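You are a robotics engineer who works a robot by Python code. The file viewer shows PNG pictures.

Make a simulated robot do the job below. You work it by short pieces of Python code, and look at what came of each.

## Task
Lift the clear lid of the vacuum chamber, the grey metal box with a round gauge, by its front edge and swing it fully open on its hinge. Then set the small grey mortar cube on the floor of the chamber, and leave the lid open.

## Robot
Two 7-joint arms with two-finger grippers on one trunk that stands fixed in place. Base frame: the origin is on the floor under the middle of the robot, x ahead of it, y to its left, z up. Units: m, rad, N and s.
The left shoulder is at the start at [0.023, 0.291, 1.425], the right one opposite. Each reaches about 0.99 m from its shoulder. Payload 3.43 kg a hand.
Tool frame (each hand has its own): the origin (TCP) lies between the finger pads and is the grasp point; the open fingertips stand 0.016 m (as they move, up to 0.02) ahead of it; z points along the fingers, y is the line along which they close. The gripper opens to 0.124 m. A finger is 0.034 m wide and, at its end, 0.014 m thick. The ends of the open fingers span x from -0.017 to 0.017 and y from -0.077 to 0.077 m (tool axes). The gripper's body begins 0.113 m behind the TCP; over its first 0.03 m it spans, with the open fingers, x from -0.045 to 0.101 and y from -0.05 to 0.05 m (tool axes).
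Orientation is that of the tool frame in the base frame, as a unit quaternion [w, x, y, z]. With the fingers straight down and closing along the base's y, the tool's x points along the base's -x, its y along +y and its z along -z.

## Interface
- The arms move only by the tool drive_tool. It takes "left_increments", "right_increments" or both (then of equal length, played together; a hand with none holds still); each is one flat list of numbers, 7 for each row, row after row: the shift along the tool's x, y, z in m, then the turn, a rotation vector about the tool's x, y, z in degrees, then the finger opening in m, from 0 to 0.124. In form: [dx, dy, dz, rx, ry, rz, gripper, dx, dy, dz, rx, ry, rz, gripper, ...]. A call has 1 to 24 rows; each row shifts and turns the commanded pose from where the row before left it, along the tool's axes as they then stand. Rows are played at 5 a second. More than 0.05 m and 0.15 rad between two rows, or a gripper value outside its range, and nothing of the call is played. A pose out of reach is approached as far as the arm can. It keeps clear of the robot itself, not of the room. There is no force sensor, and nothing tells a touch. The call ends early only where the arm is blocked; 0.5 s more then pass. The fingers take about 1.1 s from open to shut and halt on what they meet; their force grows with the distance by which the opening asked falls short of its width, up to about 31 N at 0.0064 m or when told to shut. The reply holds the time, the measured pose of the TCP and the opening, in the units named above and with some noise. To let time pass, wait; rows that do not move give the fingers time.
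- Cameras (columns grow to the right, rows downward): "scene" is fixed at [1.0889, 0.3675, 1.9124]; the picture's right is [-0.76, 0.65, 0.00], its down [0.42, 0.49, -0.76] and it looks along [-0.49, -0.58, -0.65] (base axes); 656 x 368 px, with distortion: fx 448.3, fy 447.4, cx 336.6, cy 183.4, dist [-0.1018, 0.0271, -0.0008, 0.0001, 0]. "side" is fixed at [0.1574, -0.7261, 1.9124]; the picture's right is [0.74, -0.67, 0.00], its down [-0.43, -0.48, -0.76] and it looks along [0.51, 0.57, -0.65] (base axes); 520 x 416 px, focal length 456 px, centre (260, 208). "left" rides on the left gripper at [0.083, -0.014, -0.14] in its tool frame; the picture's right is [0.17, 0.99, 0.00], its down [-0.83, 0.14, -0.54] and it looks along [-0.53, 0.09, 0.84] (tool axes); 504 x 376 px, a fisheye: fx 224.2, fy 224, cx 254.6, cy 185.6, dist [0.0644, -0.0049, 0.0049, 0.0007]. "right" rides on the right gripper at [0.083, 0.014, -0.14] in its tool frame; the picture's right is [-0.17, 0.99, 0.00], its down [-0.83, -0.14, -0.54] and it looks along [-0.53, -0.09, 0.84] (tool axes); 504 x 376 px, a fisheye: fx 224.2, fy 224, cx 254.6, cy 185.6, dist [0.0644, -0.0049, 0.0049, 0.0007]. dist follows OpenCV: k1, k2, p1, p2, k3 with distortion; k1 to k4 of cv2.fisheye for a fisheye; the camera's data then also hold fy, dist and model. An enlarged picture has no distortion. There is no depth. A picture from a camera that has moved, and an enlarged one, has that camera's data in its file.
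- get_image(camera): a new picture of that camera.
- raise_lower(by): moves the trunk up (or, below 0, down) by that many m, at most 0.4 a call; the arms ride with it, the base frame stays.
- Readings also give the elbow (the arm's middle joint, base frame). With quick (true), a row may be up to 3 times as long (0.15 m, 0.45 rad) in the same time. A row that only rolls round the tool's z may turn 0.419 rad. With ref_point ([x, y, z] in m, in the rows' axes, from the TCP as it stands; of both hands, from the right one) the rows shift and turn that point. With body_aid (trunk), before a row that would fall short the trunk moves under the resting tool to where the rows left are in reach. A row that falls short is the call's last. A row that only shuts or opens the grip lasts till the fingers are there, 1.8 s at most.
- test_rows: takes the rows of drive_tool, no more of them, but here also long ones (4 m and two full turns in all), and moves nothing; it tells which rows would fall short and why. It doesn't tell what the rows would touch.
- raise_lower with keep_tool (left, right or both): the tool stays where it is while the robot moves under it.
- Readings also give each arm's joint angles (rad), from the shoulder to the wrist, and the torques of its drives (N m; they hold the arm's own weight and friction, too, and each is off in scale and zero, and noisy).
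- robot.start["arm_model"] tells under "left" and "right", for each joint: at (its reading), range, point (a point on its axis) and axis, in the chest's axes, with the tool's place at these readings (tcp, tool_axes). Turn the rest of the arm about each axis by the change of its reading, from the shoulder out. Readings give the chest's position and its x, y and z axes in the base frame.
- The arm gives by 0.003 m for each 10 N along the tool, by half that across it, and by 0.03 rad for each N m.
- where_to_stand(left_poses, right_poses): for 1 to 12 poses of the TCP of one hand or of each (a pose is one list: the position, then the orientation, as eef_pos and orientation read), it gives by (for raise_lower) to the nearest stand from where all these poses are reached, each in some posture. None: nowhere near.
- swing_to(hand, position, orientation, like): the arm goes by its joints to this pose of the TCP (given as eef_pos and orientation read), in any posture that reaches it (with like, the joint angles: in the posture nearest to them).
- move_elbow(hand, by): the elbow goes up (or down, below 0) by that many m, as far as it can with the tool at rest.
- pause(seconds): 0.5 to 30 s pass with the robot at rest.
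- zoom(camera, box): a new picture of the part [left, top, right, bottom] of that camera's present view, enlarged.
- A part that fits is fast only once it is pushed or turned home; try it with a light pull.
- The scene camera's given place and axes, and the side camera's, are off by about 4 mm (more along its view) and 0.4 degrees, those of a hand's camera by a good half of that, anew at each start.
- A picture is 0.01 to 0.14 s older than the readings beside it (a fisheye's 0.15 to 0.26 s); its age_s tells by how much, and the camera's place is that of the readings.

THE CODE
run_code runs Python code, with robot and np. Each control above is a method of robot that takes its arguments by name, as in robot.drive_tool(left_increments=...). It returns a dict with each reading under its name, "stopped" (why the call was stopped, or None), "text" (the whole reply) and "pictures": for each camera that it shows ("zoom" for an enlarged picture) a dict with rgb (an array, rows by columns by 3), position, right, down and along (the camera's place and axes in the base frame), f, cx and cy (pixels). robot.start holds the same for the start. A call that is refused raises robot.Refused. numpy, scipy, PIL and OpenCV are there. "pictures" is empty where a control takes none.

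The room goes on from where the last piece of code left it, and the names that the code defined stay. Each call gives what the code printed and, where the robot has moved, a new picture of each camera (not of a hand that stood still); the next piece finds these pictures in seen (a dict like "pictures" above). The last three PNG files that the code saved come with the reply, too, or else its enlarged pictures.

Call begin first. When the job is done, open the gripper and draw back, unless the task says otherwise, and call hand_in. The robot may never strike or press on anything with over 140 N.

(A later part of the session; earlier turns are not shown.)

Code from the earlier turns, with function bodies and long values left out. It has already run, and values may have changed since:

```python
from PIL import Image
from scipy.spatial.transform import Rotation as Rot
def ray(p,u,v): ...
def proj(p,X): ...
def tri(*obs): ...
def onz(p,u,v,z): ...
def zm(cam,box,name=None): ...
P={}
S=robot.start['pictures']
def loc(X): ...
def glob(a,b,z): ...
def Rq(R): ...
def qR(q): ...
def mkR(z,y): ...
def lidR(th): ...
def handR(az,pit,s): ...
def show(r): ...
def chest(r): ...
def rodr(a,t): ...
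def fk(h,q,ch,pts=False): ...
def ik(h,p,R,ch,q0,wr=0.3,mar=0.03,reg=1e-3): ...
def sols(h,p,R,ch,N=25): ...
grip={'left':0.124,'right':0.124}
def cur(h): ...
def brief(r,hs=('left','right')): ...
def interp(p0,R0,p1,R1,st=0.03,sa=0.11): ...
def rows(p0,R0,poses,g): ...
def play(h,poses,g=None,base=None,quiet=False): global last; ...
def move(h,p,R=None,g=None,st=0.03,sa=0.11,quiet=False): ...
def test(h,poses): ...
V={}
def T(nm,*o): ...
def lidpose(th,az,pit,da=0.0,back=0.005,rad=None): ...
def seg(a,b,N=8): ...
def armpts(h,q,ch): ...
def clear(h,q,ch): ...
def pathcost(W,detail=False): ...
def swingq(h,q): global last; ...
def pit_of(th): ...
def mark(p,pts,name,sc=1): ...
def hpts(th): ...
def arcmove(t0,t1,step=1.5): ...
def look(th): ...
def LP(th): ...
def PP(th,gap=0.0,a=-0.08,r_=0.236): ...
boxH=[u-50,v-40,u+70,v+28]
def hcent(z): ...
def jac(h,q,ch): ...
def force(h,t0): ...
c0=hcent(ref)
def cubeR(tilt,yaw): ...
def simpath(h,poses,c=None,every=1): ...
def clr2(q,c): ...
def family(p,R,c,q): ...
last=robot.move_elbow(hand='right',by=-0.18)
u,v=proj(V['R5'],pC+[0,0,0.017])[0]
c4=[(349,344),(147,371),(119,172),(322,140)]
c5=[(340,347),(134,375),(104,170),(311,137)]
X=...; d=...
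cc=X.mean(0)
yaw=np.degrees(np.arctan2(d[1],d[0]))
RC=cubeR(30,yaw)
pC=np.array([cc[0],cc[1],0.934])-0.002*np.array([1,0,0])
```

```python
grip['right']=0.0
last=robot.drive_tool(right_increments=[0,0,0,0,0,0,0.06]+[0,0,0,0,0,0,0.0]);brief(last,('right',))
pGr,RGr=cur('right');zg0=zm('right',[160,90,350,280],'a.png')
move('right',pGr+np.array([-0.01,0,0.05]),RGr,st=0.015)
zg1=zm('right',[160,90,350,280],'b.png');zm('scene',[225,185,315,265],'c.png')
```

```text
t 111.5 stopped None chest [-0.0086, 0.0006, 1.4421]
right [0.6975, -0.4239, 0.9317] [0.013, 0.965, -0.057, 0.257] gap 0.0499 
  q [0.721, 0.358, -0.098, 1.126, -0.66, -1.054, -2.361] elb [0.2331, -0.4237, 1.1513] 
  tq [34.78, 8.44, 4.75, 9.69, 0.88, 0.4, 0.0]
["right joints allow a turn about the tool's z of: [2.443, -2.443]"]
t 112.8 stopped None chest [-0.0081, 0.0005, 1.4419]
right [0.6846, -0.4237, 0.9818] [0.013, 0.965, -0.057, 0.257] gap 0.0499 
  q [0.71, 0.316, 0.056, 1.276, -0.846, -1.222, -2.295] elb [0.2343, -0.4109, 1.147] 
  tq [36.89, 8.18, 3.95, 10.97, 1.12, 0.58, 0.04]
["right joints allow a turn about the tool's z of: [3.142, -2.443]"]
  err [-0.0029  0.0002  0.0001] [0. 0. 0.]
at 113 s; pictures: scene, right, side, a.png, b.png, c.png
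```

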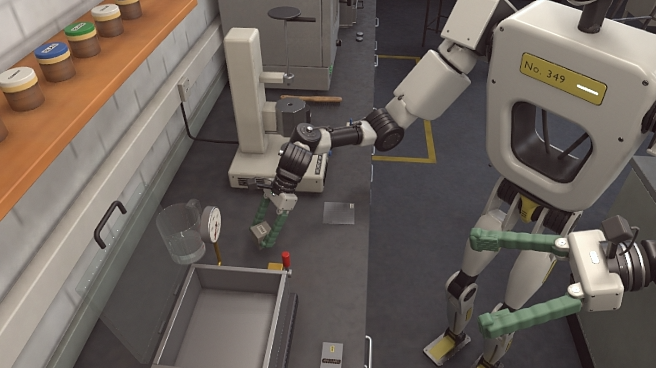

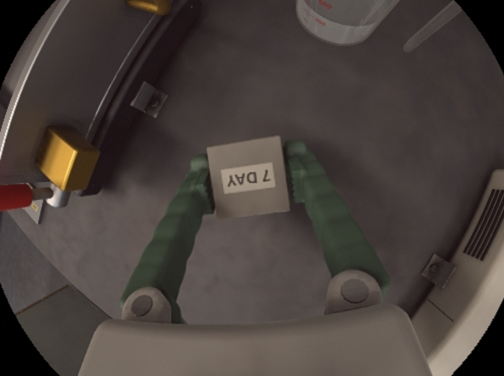

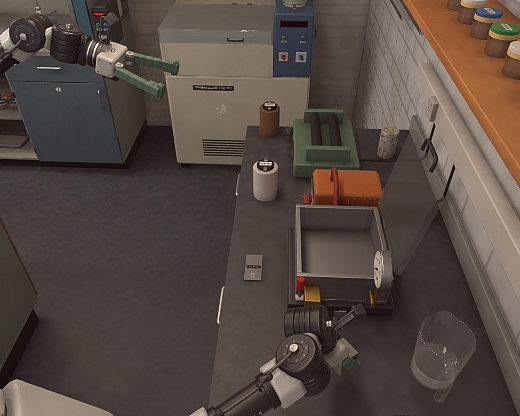

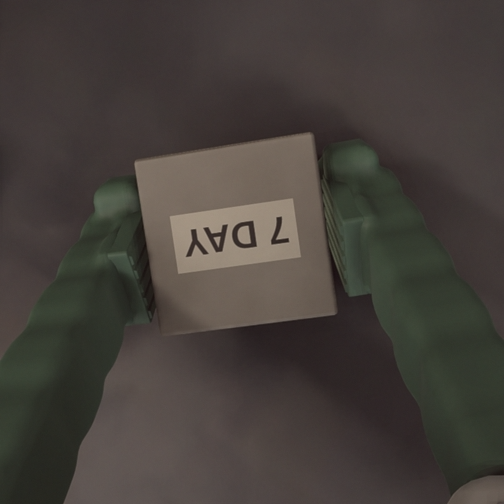

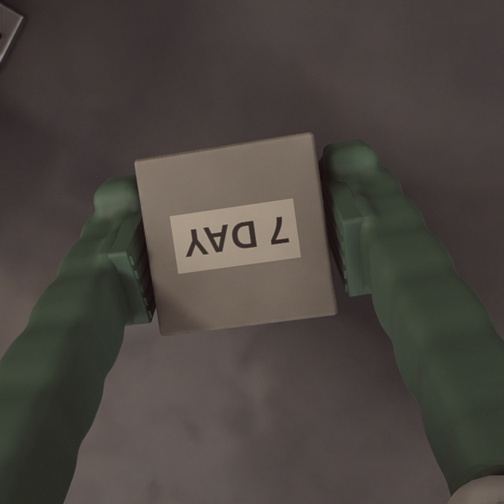

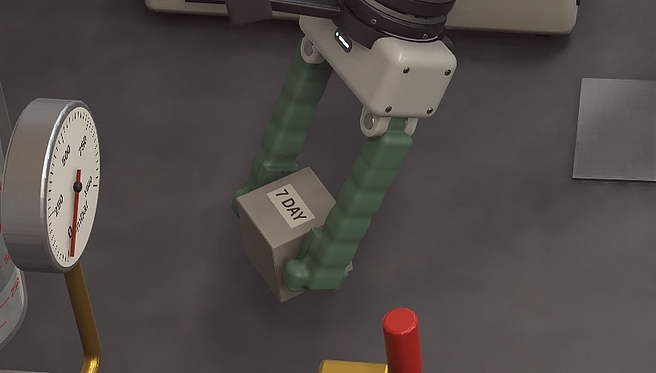

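```python
for p in ([0.675,-0.42,1.08],[0.69,-0.37,1.16],[0.76,-0.25,1.16]):
    move('right',np.array(p),RGr,quiet=True,st=0.025)
    print(last['right_joint angles'],clr2(np.array(last['right_joint angles']),chest(last)),last['stopped'],last['right_finger_gap'])
    if last['stopped']: break
RD=Rot.from_rotvec([0,0,np.radians(9)]).as_matrix()@RGr
for x in (0.885,0.90,0.915):
    print(x,robot.where_to_stand(right_poses=[[x,-0.22,0.99]+Rq(RD),[x-0.03,-0.22,1.12]+Rq(RD)])['text'])
```

```text
err [ 0.0021  0.0001 -0.001 ] [-0.16  0.12  0.19]
[0.833, 0.115, 0.412, 1.4, -1.201, -1.585, -2.267] ({'lever': 0.359, 'drum': 0.276, 'gauge': 0.123}, array([ 0.27, -0.35,  1.16])) None 0.0499
  err [-0.0009  0.0016  0.0016] [-0.16  0.12  0.19]
[0.977, -0.07, 0.501, 1.471, -1.15, -1.852, -2.377] ({'lever': 0.382, 'drum': 0.34, 'gauge': 0.116}, array([ 0.31, -0.28,  1.2 ])) None 0.0499
  err [-0.0002 -0.0036  0.001 ] [ 0.07 -0.26  0.14]
[1.105, 0.038, -0.019, 1.143, -0.953, -1.583, -2.082] ({'lever': 0.379, 'drum': 0.345, 'gauge': 0.141}, array([ 0.34, -0.3 ,  1.24])) None 0.0499
0.885 by: -0.2
0.9 by: -0.2
0.915 by: -0.3
at 117 s; pictures: scene, right, side
```

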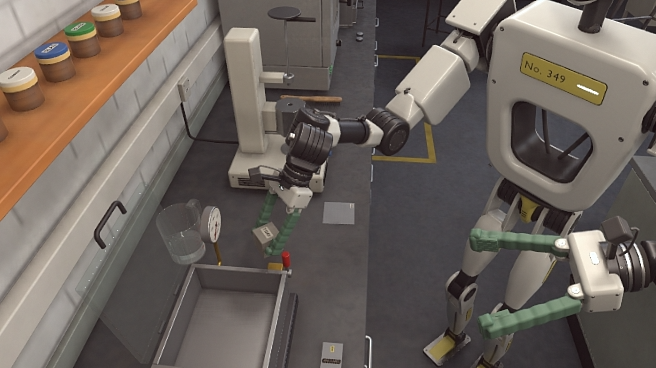

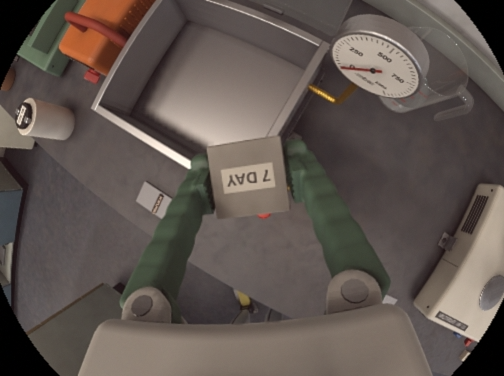

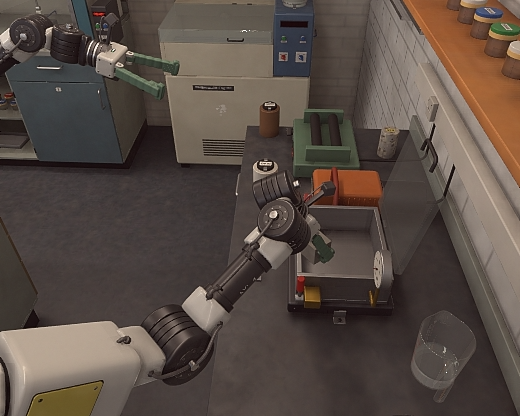

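```python
move('right',np.array([0.80,-0.225,1.15]),RD,quiet=True)
last=robot.move_elbow(hand='right',by=0.08);brief(last,('right',))
last=robot.raise_lower(by=-0.1,keep_tool='right');brief(last,('right',))
move('right',np.array([0.86,-0.222,1.13]),RD,quiet=True)
last=robot.raise_lower(by=-0.11,keep_tool='right');brief(last)
pD=np.array([0.90,-0.218,0.992])
test('right',[(pD+[-0.01,0,0.11],RD),(pD+[0,0,0.05],RD),(pD,RD),(pD+[0,0,-0.008],RD)])
```

```text
err [-0.0002  0.0004  0.0017] [-0.01 -0.46 -0.47]
t 119.7 stopped None chest [-0.0084, 0.0004, 1.4422]
right [0.8008, -0.2235, 1.1504] [-0.007, 0.966, 0.016, 0.259] gap 0.0499 
  q [1.429, 0.197, -0.681, 0.731, -1.164, -0.918, -1.655] elb [0.3822, -0.3481, 1.3516] 
  tq [50.43, -0.6, 8.94, 8.21, 1.84, -0.67, -0.29]
t 127.4 stopped None chest [0.0496, -0.0006, 1.3381]
right [0.8014, -0.2238, 1.1526] [-0.005, 0.966, 0.015, 0.257] gap 0.0499 
  q [2.037, 0.368, -1.232, 1.077, -1.461, -0.449, -0.995] elb [0.4404, -0.4016, 1.355] 
  tq [46.36, -0.18, 11.43, 2.02, 2.0, -0.72, 0.06]
  err [ 0.0001  0.0023 -0.0001] [0.17 0.01 0.18]
t 130.7 stopped None chest [0.0732, 0.001, 1.2308]
left [0.6997, 0.2203, 1.2225] [0.251, 0.741, -0.325, 0.532] gap 0.124 
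  q [1.724, 0.911, -0.565, 1.876, -1.026, -0.021, -1.59] elb [0.3298, 0.5839, 1.1435] 
  tq [19.7, 5.34, 9.72, 0.94, 2.34, 0.11, -0.06]
right [0.8596, -0.2197, 1.1304] [-0.009, 0.966, 0.021, 0.257] gap 0.0499 
  q [2.372, 0.188, -1.319, 0.621, -1.442, -0.291, -1.23] elb [0.4601, -0.3298, 1.3181] 
  tq [48.11, -0.13, 7.61, 1.66, 2.34, -0.51, 0.07]
every row is in reach
at 131 s; pictures: scene, right, left, side
```

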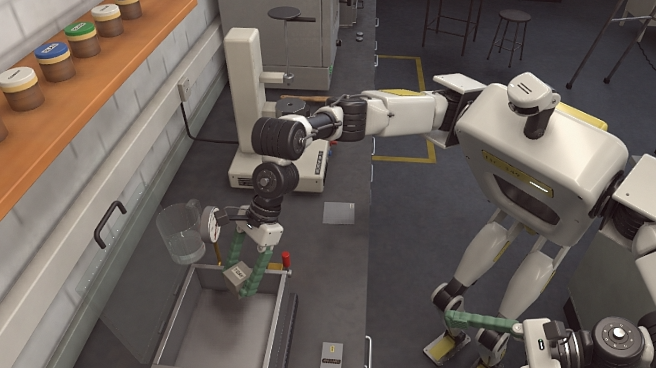

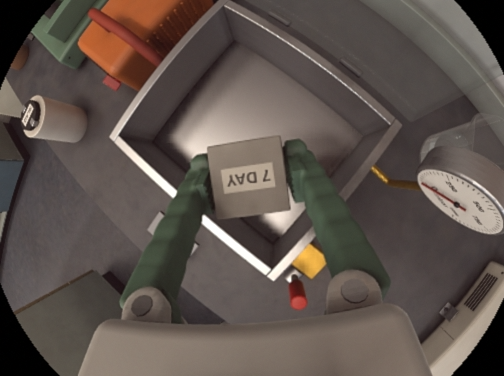

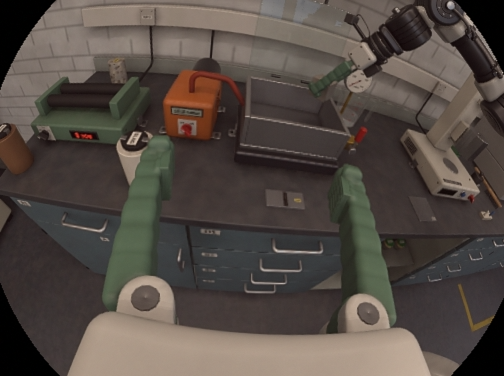

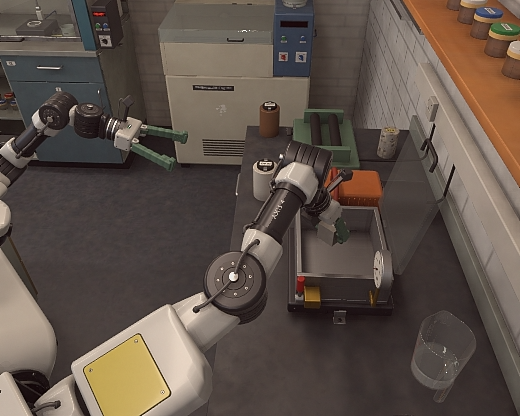

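```python
move('right',pD+[-0.01,0,0.07],RD,quiet=True,st=0.02)
move('right',pD+[0,0,0.012],RD,st=0.012)
zm('scene',[175,235,305,350],'a.png');zm('side',[280,170,400,300],'b.png')
lp=robot.get_image(camera='left')['pictures']['left'];u,v=proj(lp,[0.82,-0.22,1.06])[0];zm('left',[u-45,v-45,u+45,v+45],'c.png')
```

```text
err [ 0.0012  0.0004 -0.0005] [-0.15 -0.21 -0.39]
t 133.6 stopped None chest [0.0732, 0.0009, 1.2308]
right [0.9003, -0.2208, 1.0031] [-0.006, 0.966, 0.02, 0.258] gap 0.0499 
  q [2.203, 0.115, -1.4, 0.44, -1.194, -0.258, -1.375] elb [0.4757, -0.3024, 1.2497] 
  tq [51.52, -0.01, 6.36, 1.59, 2.28, -0.31, 0.04]
["right joints allow a turn about the tool's z of: [6.283, -2.443]"]
  err [ 0.0003 -0.0028 -0.0009] [-0.16 -0.1   0.09]
at 134 s; pictures: scene, right, side, a.png, b.png, c.png
```

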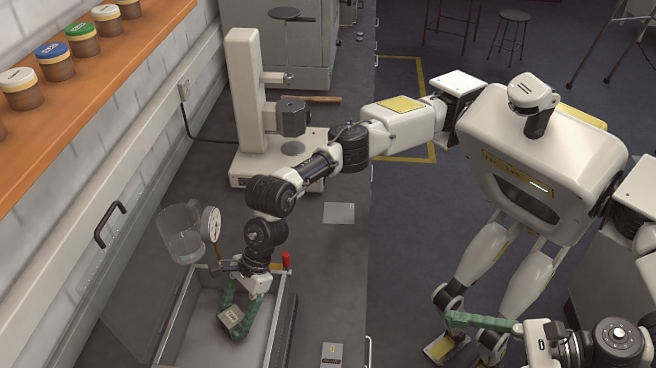

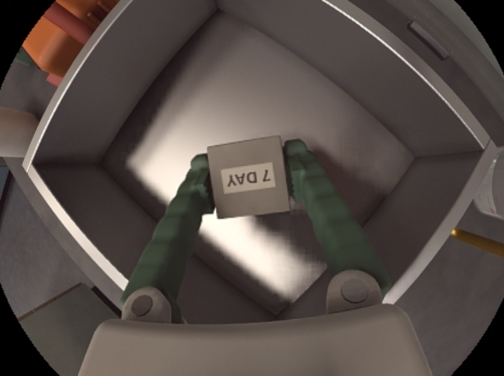

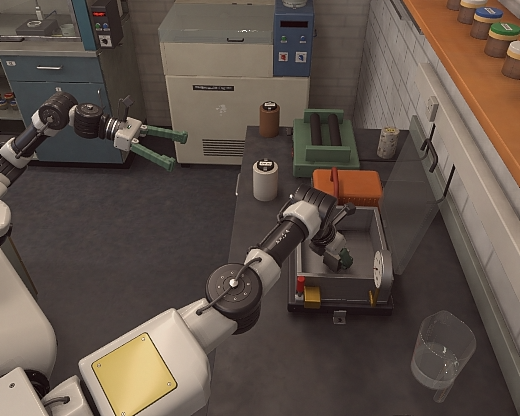

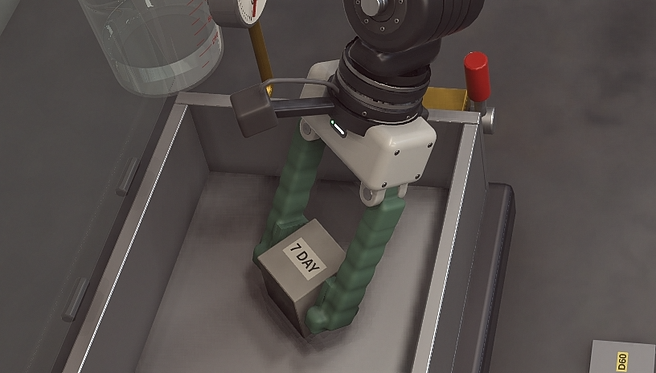

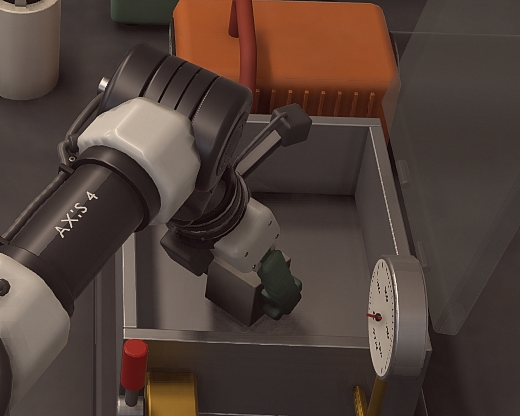

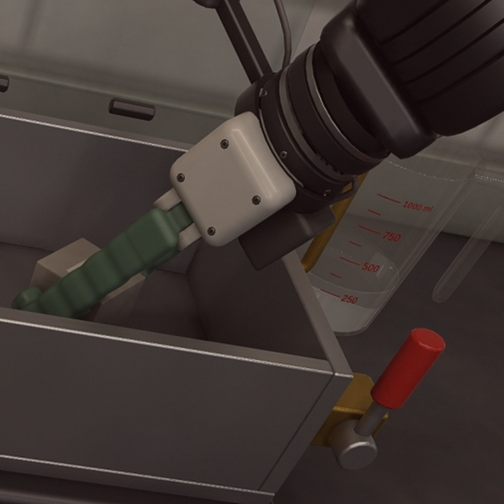

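```python
t0=np.array(last['right_joint torques']);p0,R0=cur('right');prev=(p0,R0);tot=0
for dz in (0.004,0.003,0.002,0.002,0.002,0.002,0.002):
    tot+=dz;nx=(p0-[0,0,tot],R0);play('right',[nx,nx],base=prev,quiet=True);prev=nx
    t=np.array(last['right_joint torques']);print(round(tot,3),last['right_eef_pos'],(t-t0).round(1),force('right',t0).round(1))
    if (t-t0)[0]<-5.0: break
```

```text
err [-0.0007  0.002   0.0002] [0.51 0.48 0.26]
0.004 [0.8996, -0.2188, 0.9993] [-0.1 -0.8 -0.8  0.2  0.1  0.1 -0. ] [ 0.9  0.5 -1.1]
  err [-0.0015  0.0015 -0.0006] [0.54 0.48 0.15]
0.007 [0.8988, -0.2193, 0.9955] [ 0.3 -1.4 -0.1 -0.4 -0.1  0.1 -0.1] [-0.2  0.4 -0.2]
  err [-0.0007  0.0017 -0.0004] [0.51 0.48 0.26]
0.009 [0.8996, -0.2191, 0.9937] [-0.8 -1.3 -0.7 -0.   0.1  0.1 -0.1] [ 1.3  0.8 -2.1]
  err [-0.0004  0.0018  0.0014] [ 0.25  0.23 -0.05]
0.011 [0.8999, -0.219, 0.9935] [-4.4 -0.3 -0.8  0.1 -0.3  0.2  0.1] [ 2.1  0.8 -5.9]
  err [-0.0004  0.0019  0.0033] [0.19 0.11 0.17]
0.013 [0.8999, -0.2189, 0.9934] [-9.  -1.2 -2.1 -0.5 -1.1  0.2  0.2] [  2.7   0.8 -12.1]
at 137 s; pictures: scene, right, side
```

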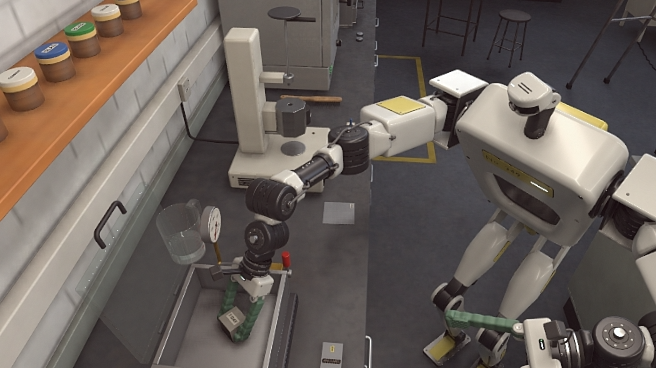

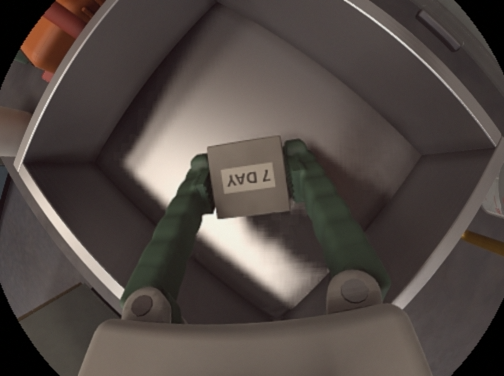

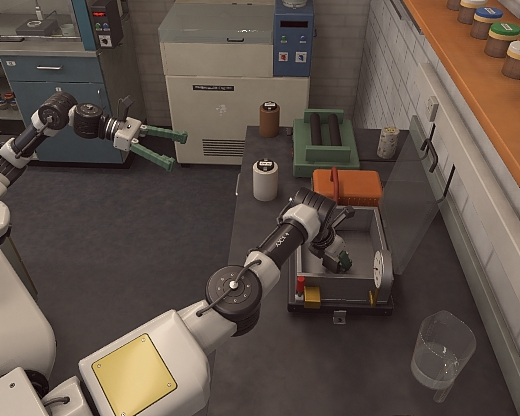

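```python
nx=(prev[0]+[0,0,0.003],prev[1]);play('right',[nx],base=prev,quiet=True)
grip['right']=0.08
last=robot.drive_tool(right_increments=[0,0,0,0,0,0,0.06]+[0,0,0,0,0,0,0.08]);brief(last,('right',))
zm('right',[160,90,350,280],'a.png')
p0,R0=cur('right')
move('right',p0+np.array([-0.012,0,0.06]),R0,st=0.012,quiet=True)
move('right',p0+np.array([-0.05,0,0.17]),R0,st=0.025)
zm('scene',[175,255,305,368],'b.png');zm('side',[280,190,400,300],'c.png')
```

```text
err [-0.0004  0.0015  0.0005] [0.29 0.37 0.2 ]
t 138.4 stopped None chest [0.0732, 0.0001, 1.2309]
right [0.8991, -0.219, 0.9934] [-0.009, 0.967, 0.021, 0.255] gap 0.0801 
  q [2.187, 0.115, -1.401, 0.44, -1.182, -0.255, -1.379] elb [0.4748, -0.3061, 1.2451] 
  tq [47.9, -1.02, 5.31, 1.28, 1.77, -0.23, 0.03]
["right joints allow a turn about the tool's z of: [6.283, -2.443]"]
  err [ 0.0003 -0.0014  0.0021] [ 0.   -0.14  0.  ]
t 141.6 stopped None chest [0.0738, -0.0009, 1.2268]
right [0.8457, -0.2176, 1.1602] [-0.008, 0.966, 0.02, 0.257] gap 0.0801 
  q [2.475, 0.197, -1.475, 0.682, -1.459, -0.133, -1.138] elb [0.4509, -0.3364, 1.3467] 
  tq [44.21, -1.66, 7.23, -0.73, 1.55, -0.22, -0.07]
["right joints allow a turn about the tool's z of: [4.014, -2.443]"]
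  err [-0.0034  0.0014 -0.0032] [-0.08 -0.25 -0.14]
at 142 s; pictures: scene, right, side, a.png, b.png, c.png
```

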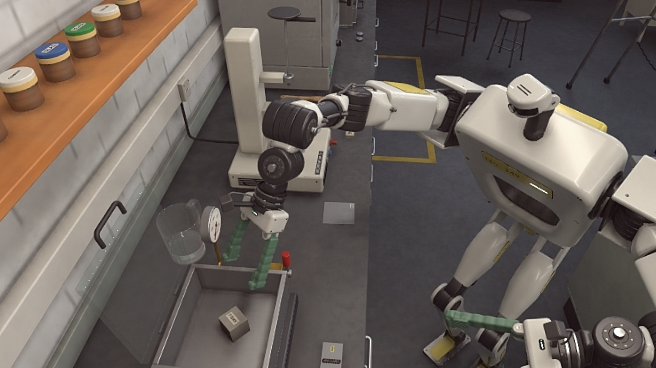

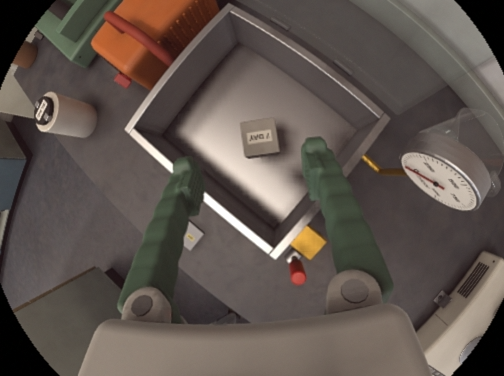

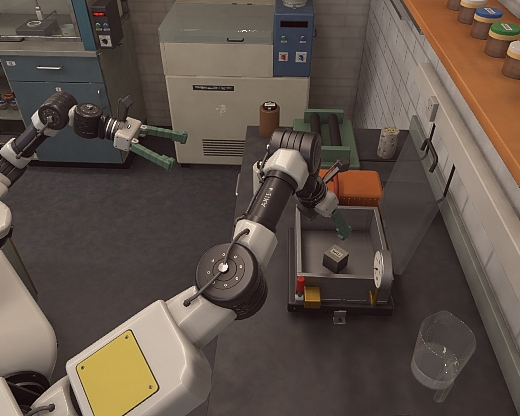

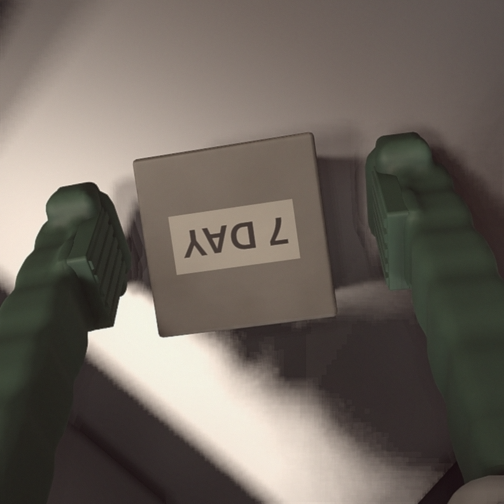

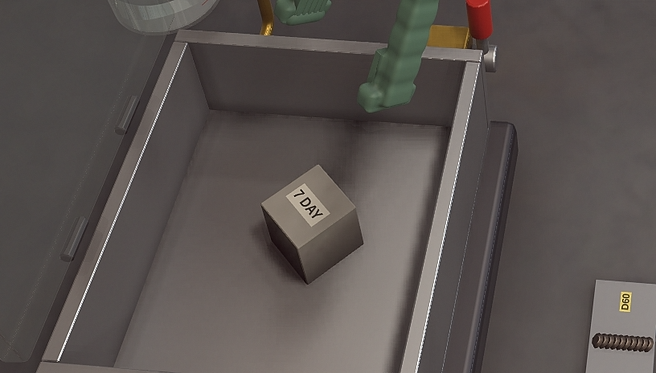

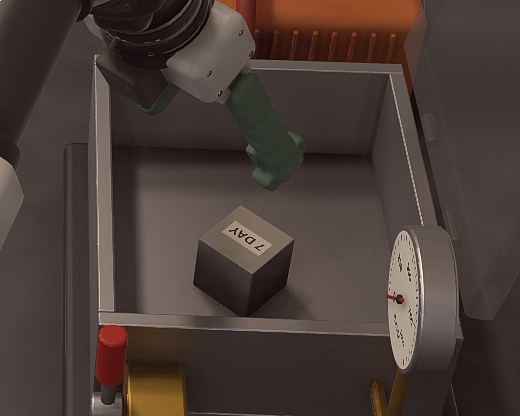

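```python
move('right',np.array([0.81,-0.17,1.19]),cubeR(50,5),g=0.124,quiet=True)
print(clr2(np.array(last['right_joint angles']),chest(last)))
last=robot.raise_lower(by=0.15);print(clr2(np.array(last['right_joint angles']),chest(last)))
move('right',np.array([0.72,-0.06,1.33]),cubeR(62,20));print(clr2(np.array(last['right_joint angles']),chest(last)))
last=robot.pause(seconds=3)
z=zm('scene',boxH);print('handle',hcent(z),'was',c0)
for cam,nm in (('scene','a.png'),('side','b.png')):
    now=robot.get_image(camera=cam)['pictures'][cam]['rgb']
    Image.fromarray(np.vstack([S[cam]['rgb'],now]) if cam=='scene' else np.hstack([S[cam]['rgb'],now])).save(nm)
zm('side',[270,110,480,340],'c.png')
```

```text
err [ 0.0024 -0.0001  0.004 ] [ 0.01  0.41 -0.18]
({'lever': 0.273, 'drum': 0.25, 'gauge': 0.199}, array([ 0.43, -0.42,  1.34]))
({'lever': 0.264, 'drum': 0.327, 'gauge': 0.261}, array([ 0.41, -0.4 ,  1.46]))
t 146.6 stopped None chest [0.0357, -0.0007, 1.3752]
right [0.7165, -0.0611, 1.3304] [-0.087, 0.842, 0.15, 0.51] gap 0.1243 
  q [2.046, 0.456, -1.299, 1.799, -1.173, -0.702, -0.798] elb [0.4084, -0.4335, 1.4217] 
  tq [36.97, -0.64, 13.48, -1.51, 1.93, -0.84, -0.01]
["right joints allow a turn about the tool's z of: [4.014, -2.793]"]
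  err [-0.0035 -0.0011  0.0004] [-0.23 -0.45 -0.02]
({'lever': 0.236, 'drum': 0.278, 'gauge': 0.367}, array([ 0.41, -0.43,  1.42]))
handle (array([253.1, 196.9]), np.int32(9532)) was (array([253.2, 197.1]), np.int32(9439))
at 150 s; pictures: scene, right, left, side, a.png, b.png, c.png
```

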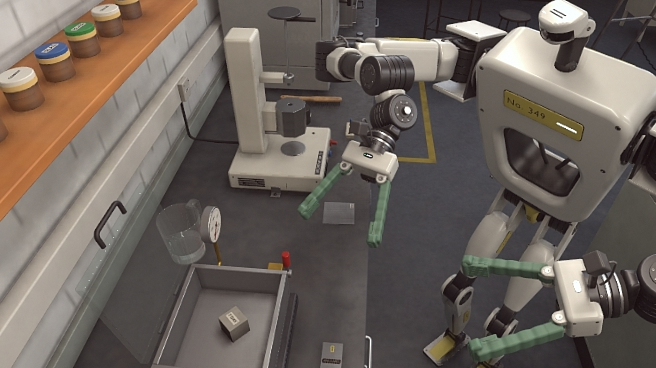

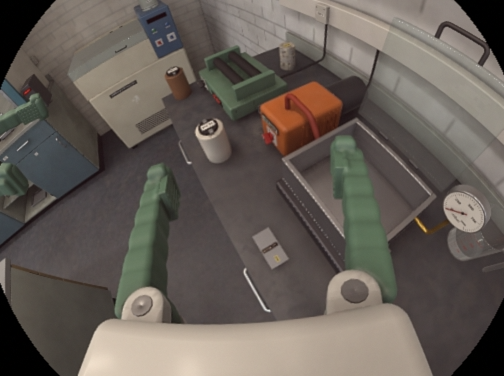

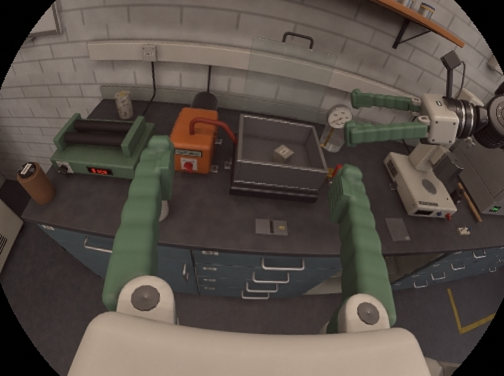

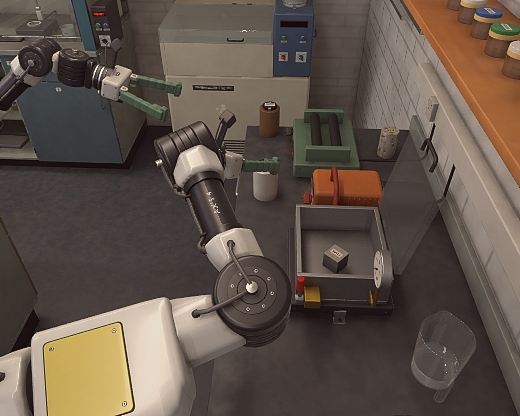

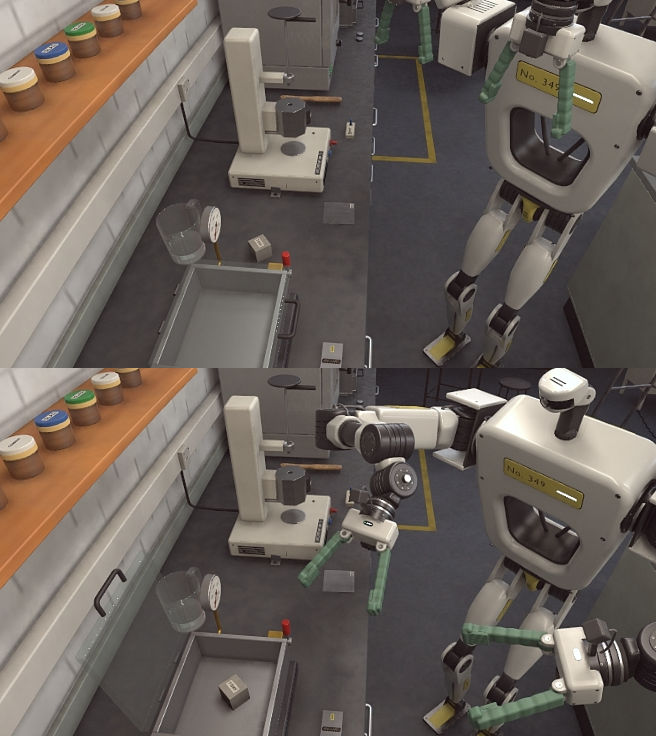

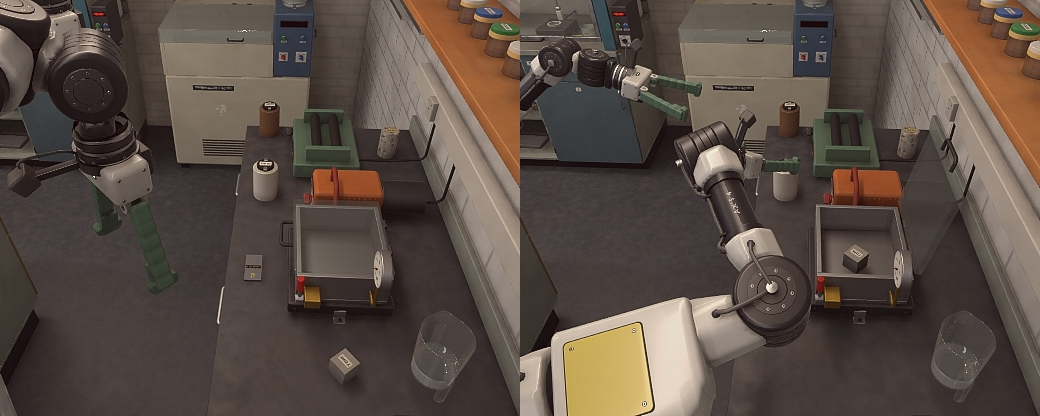

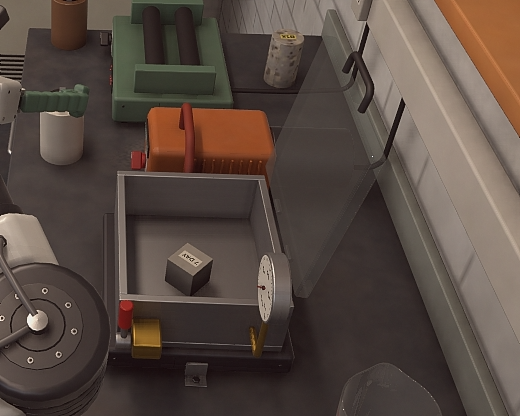

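Request:
hand_in()

```text
Handed in.
```

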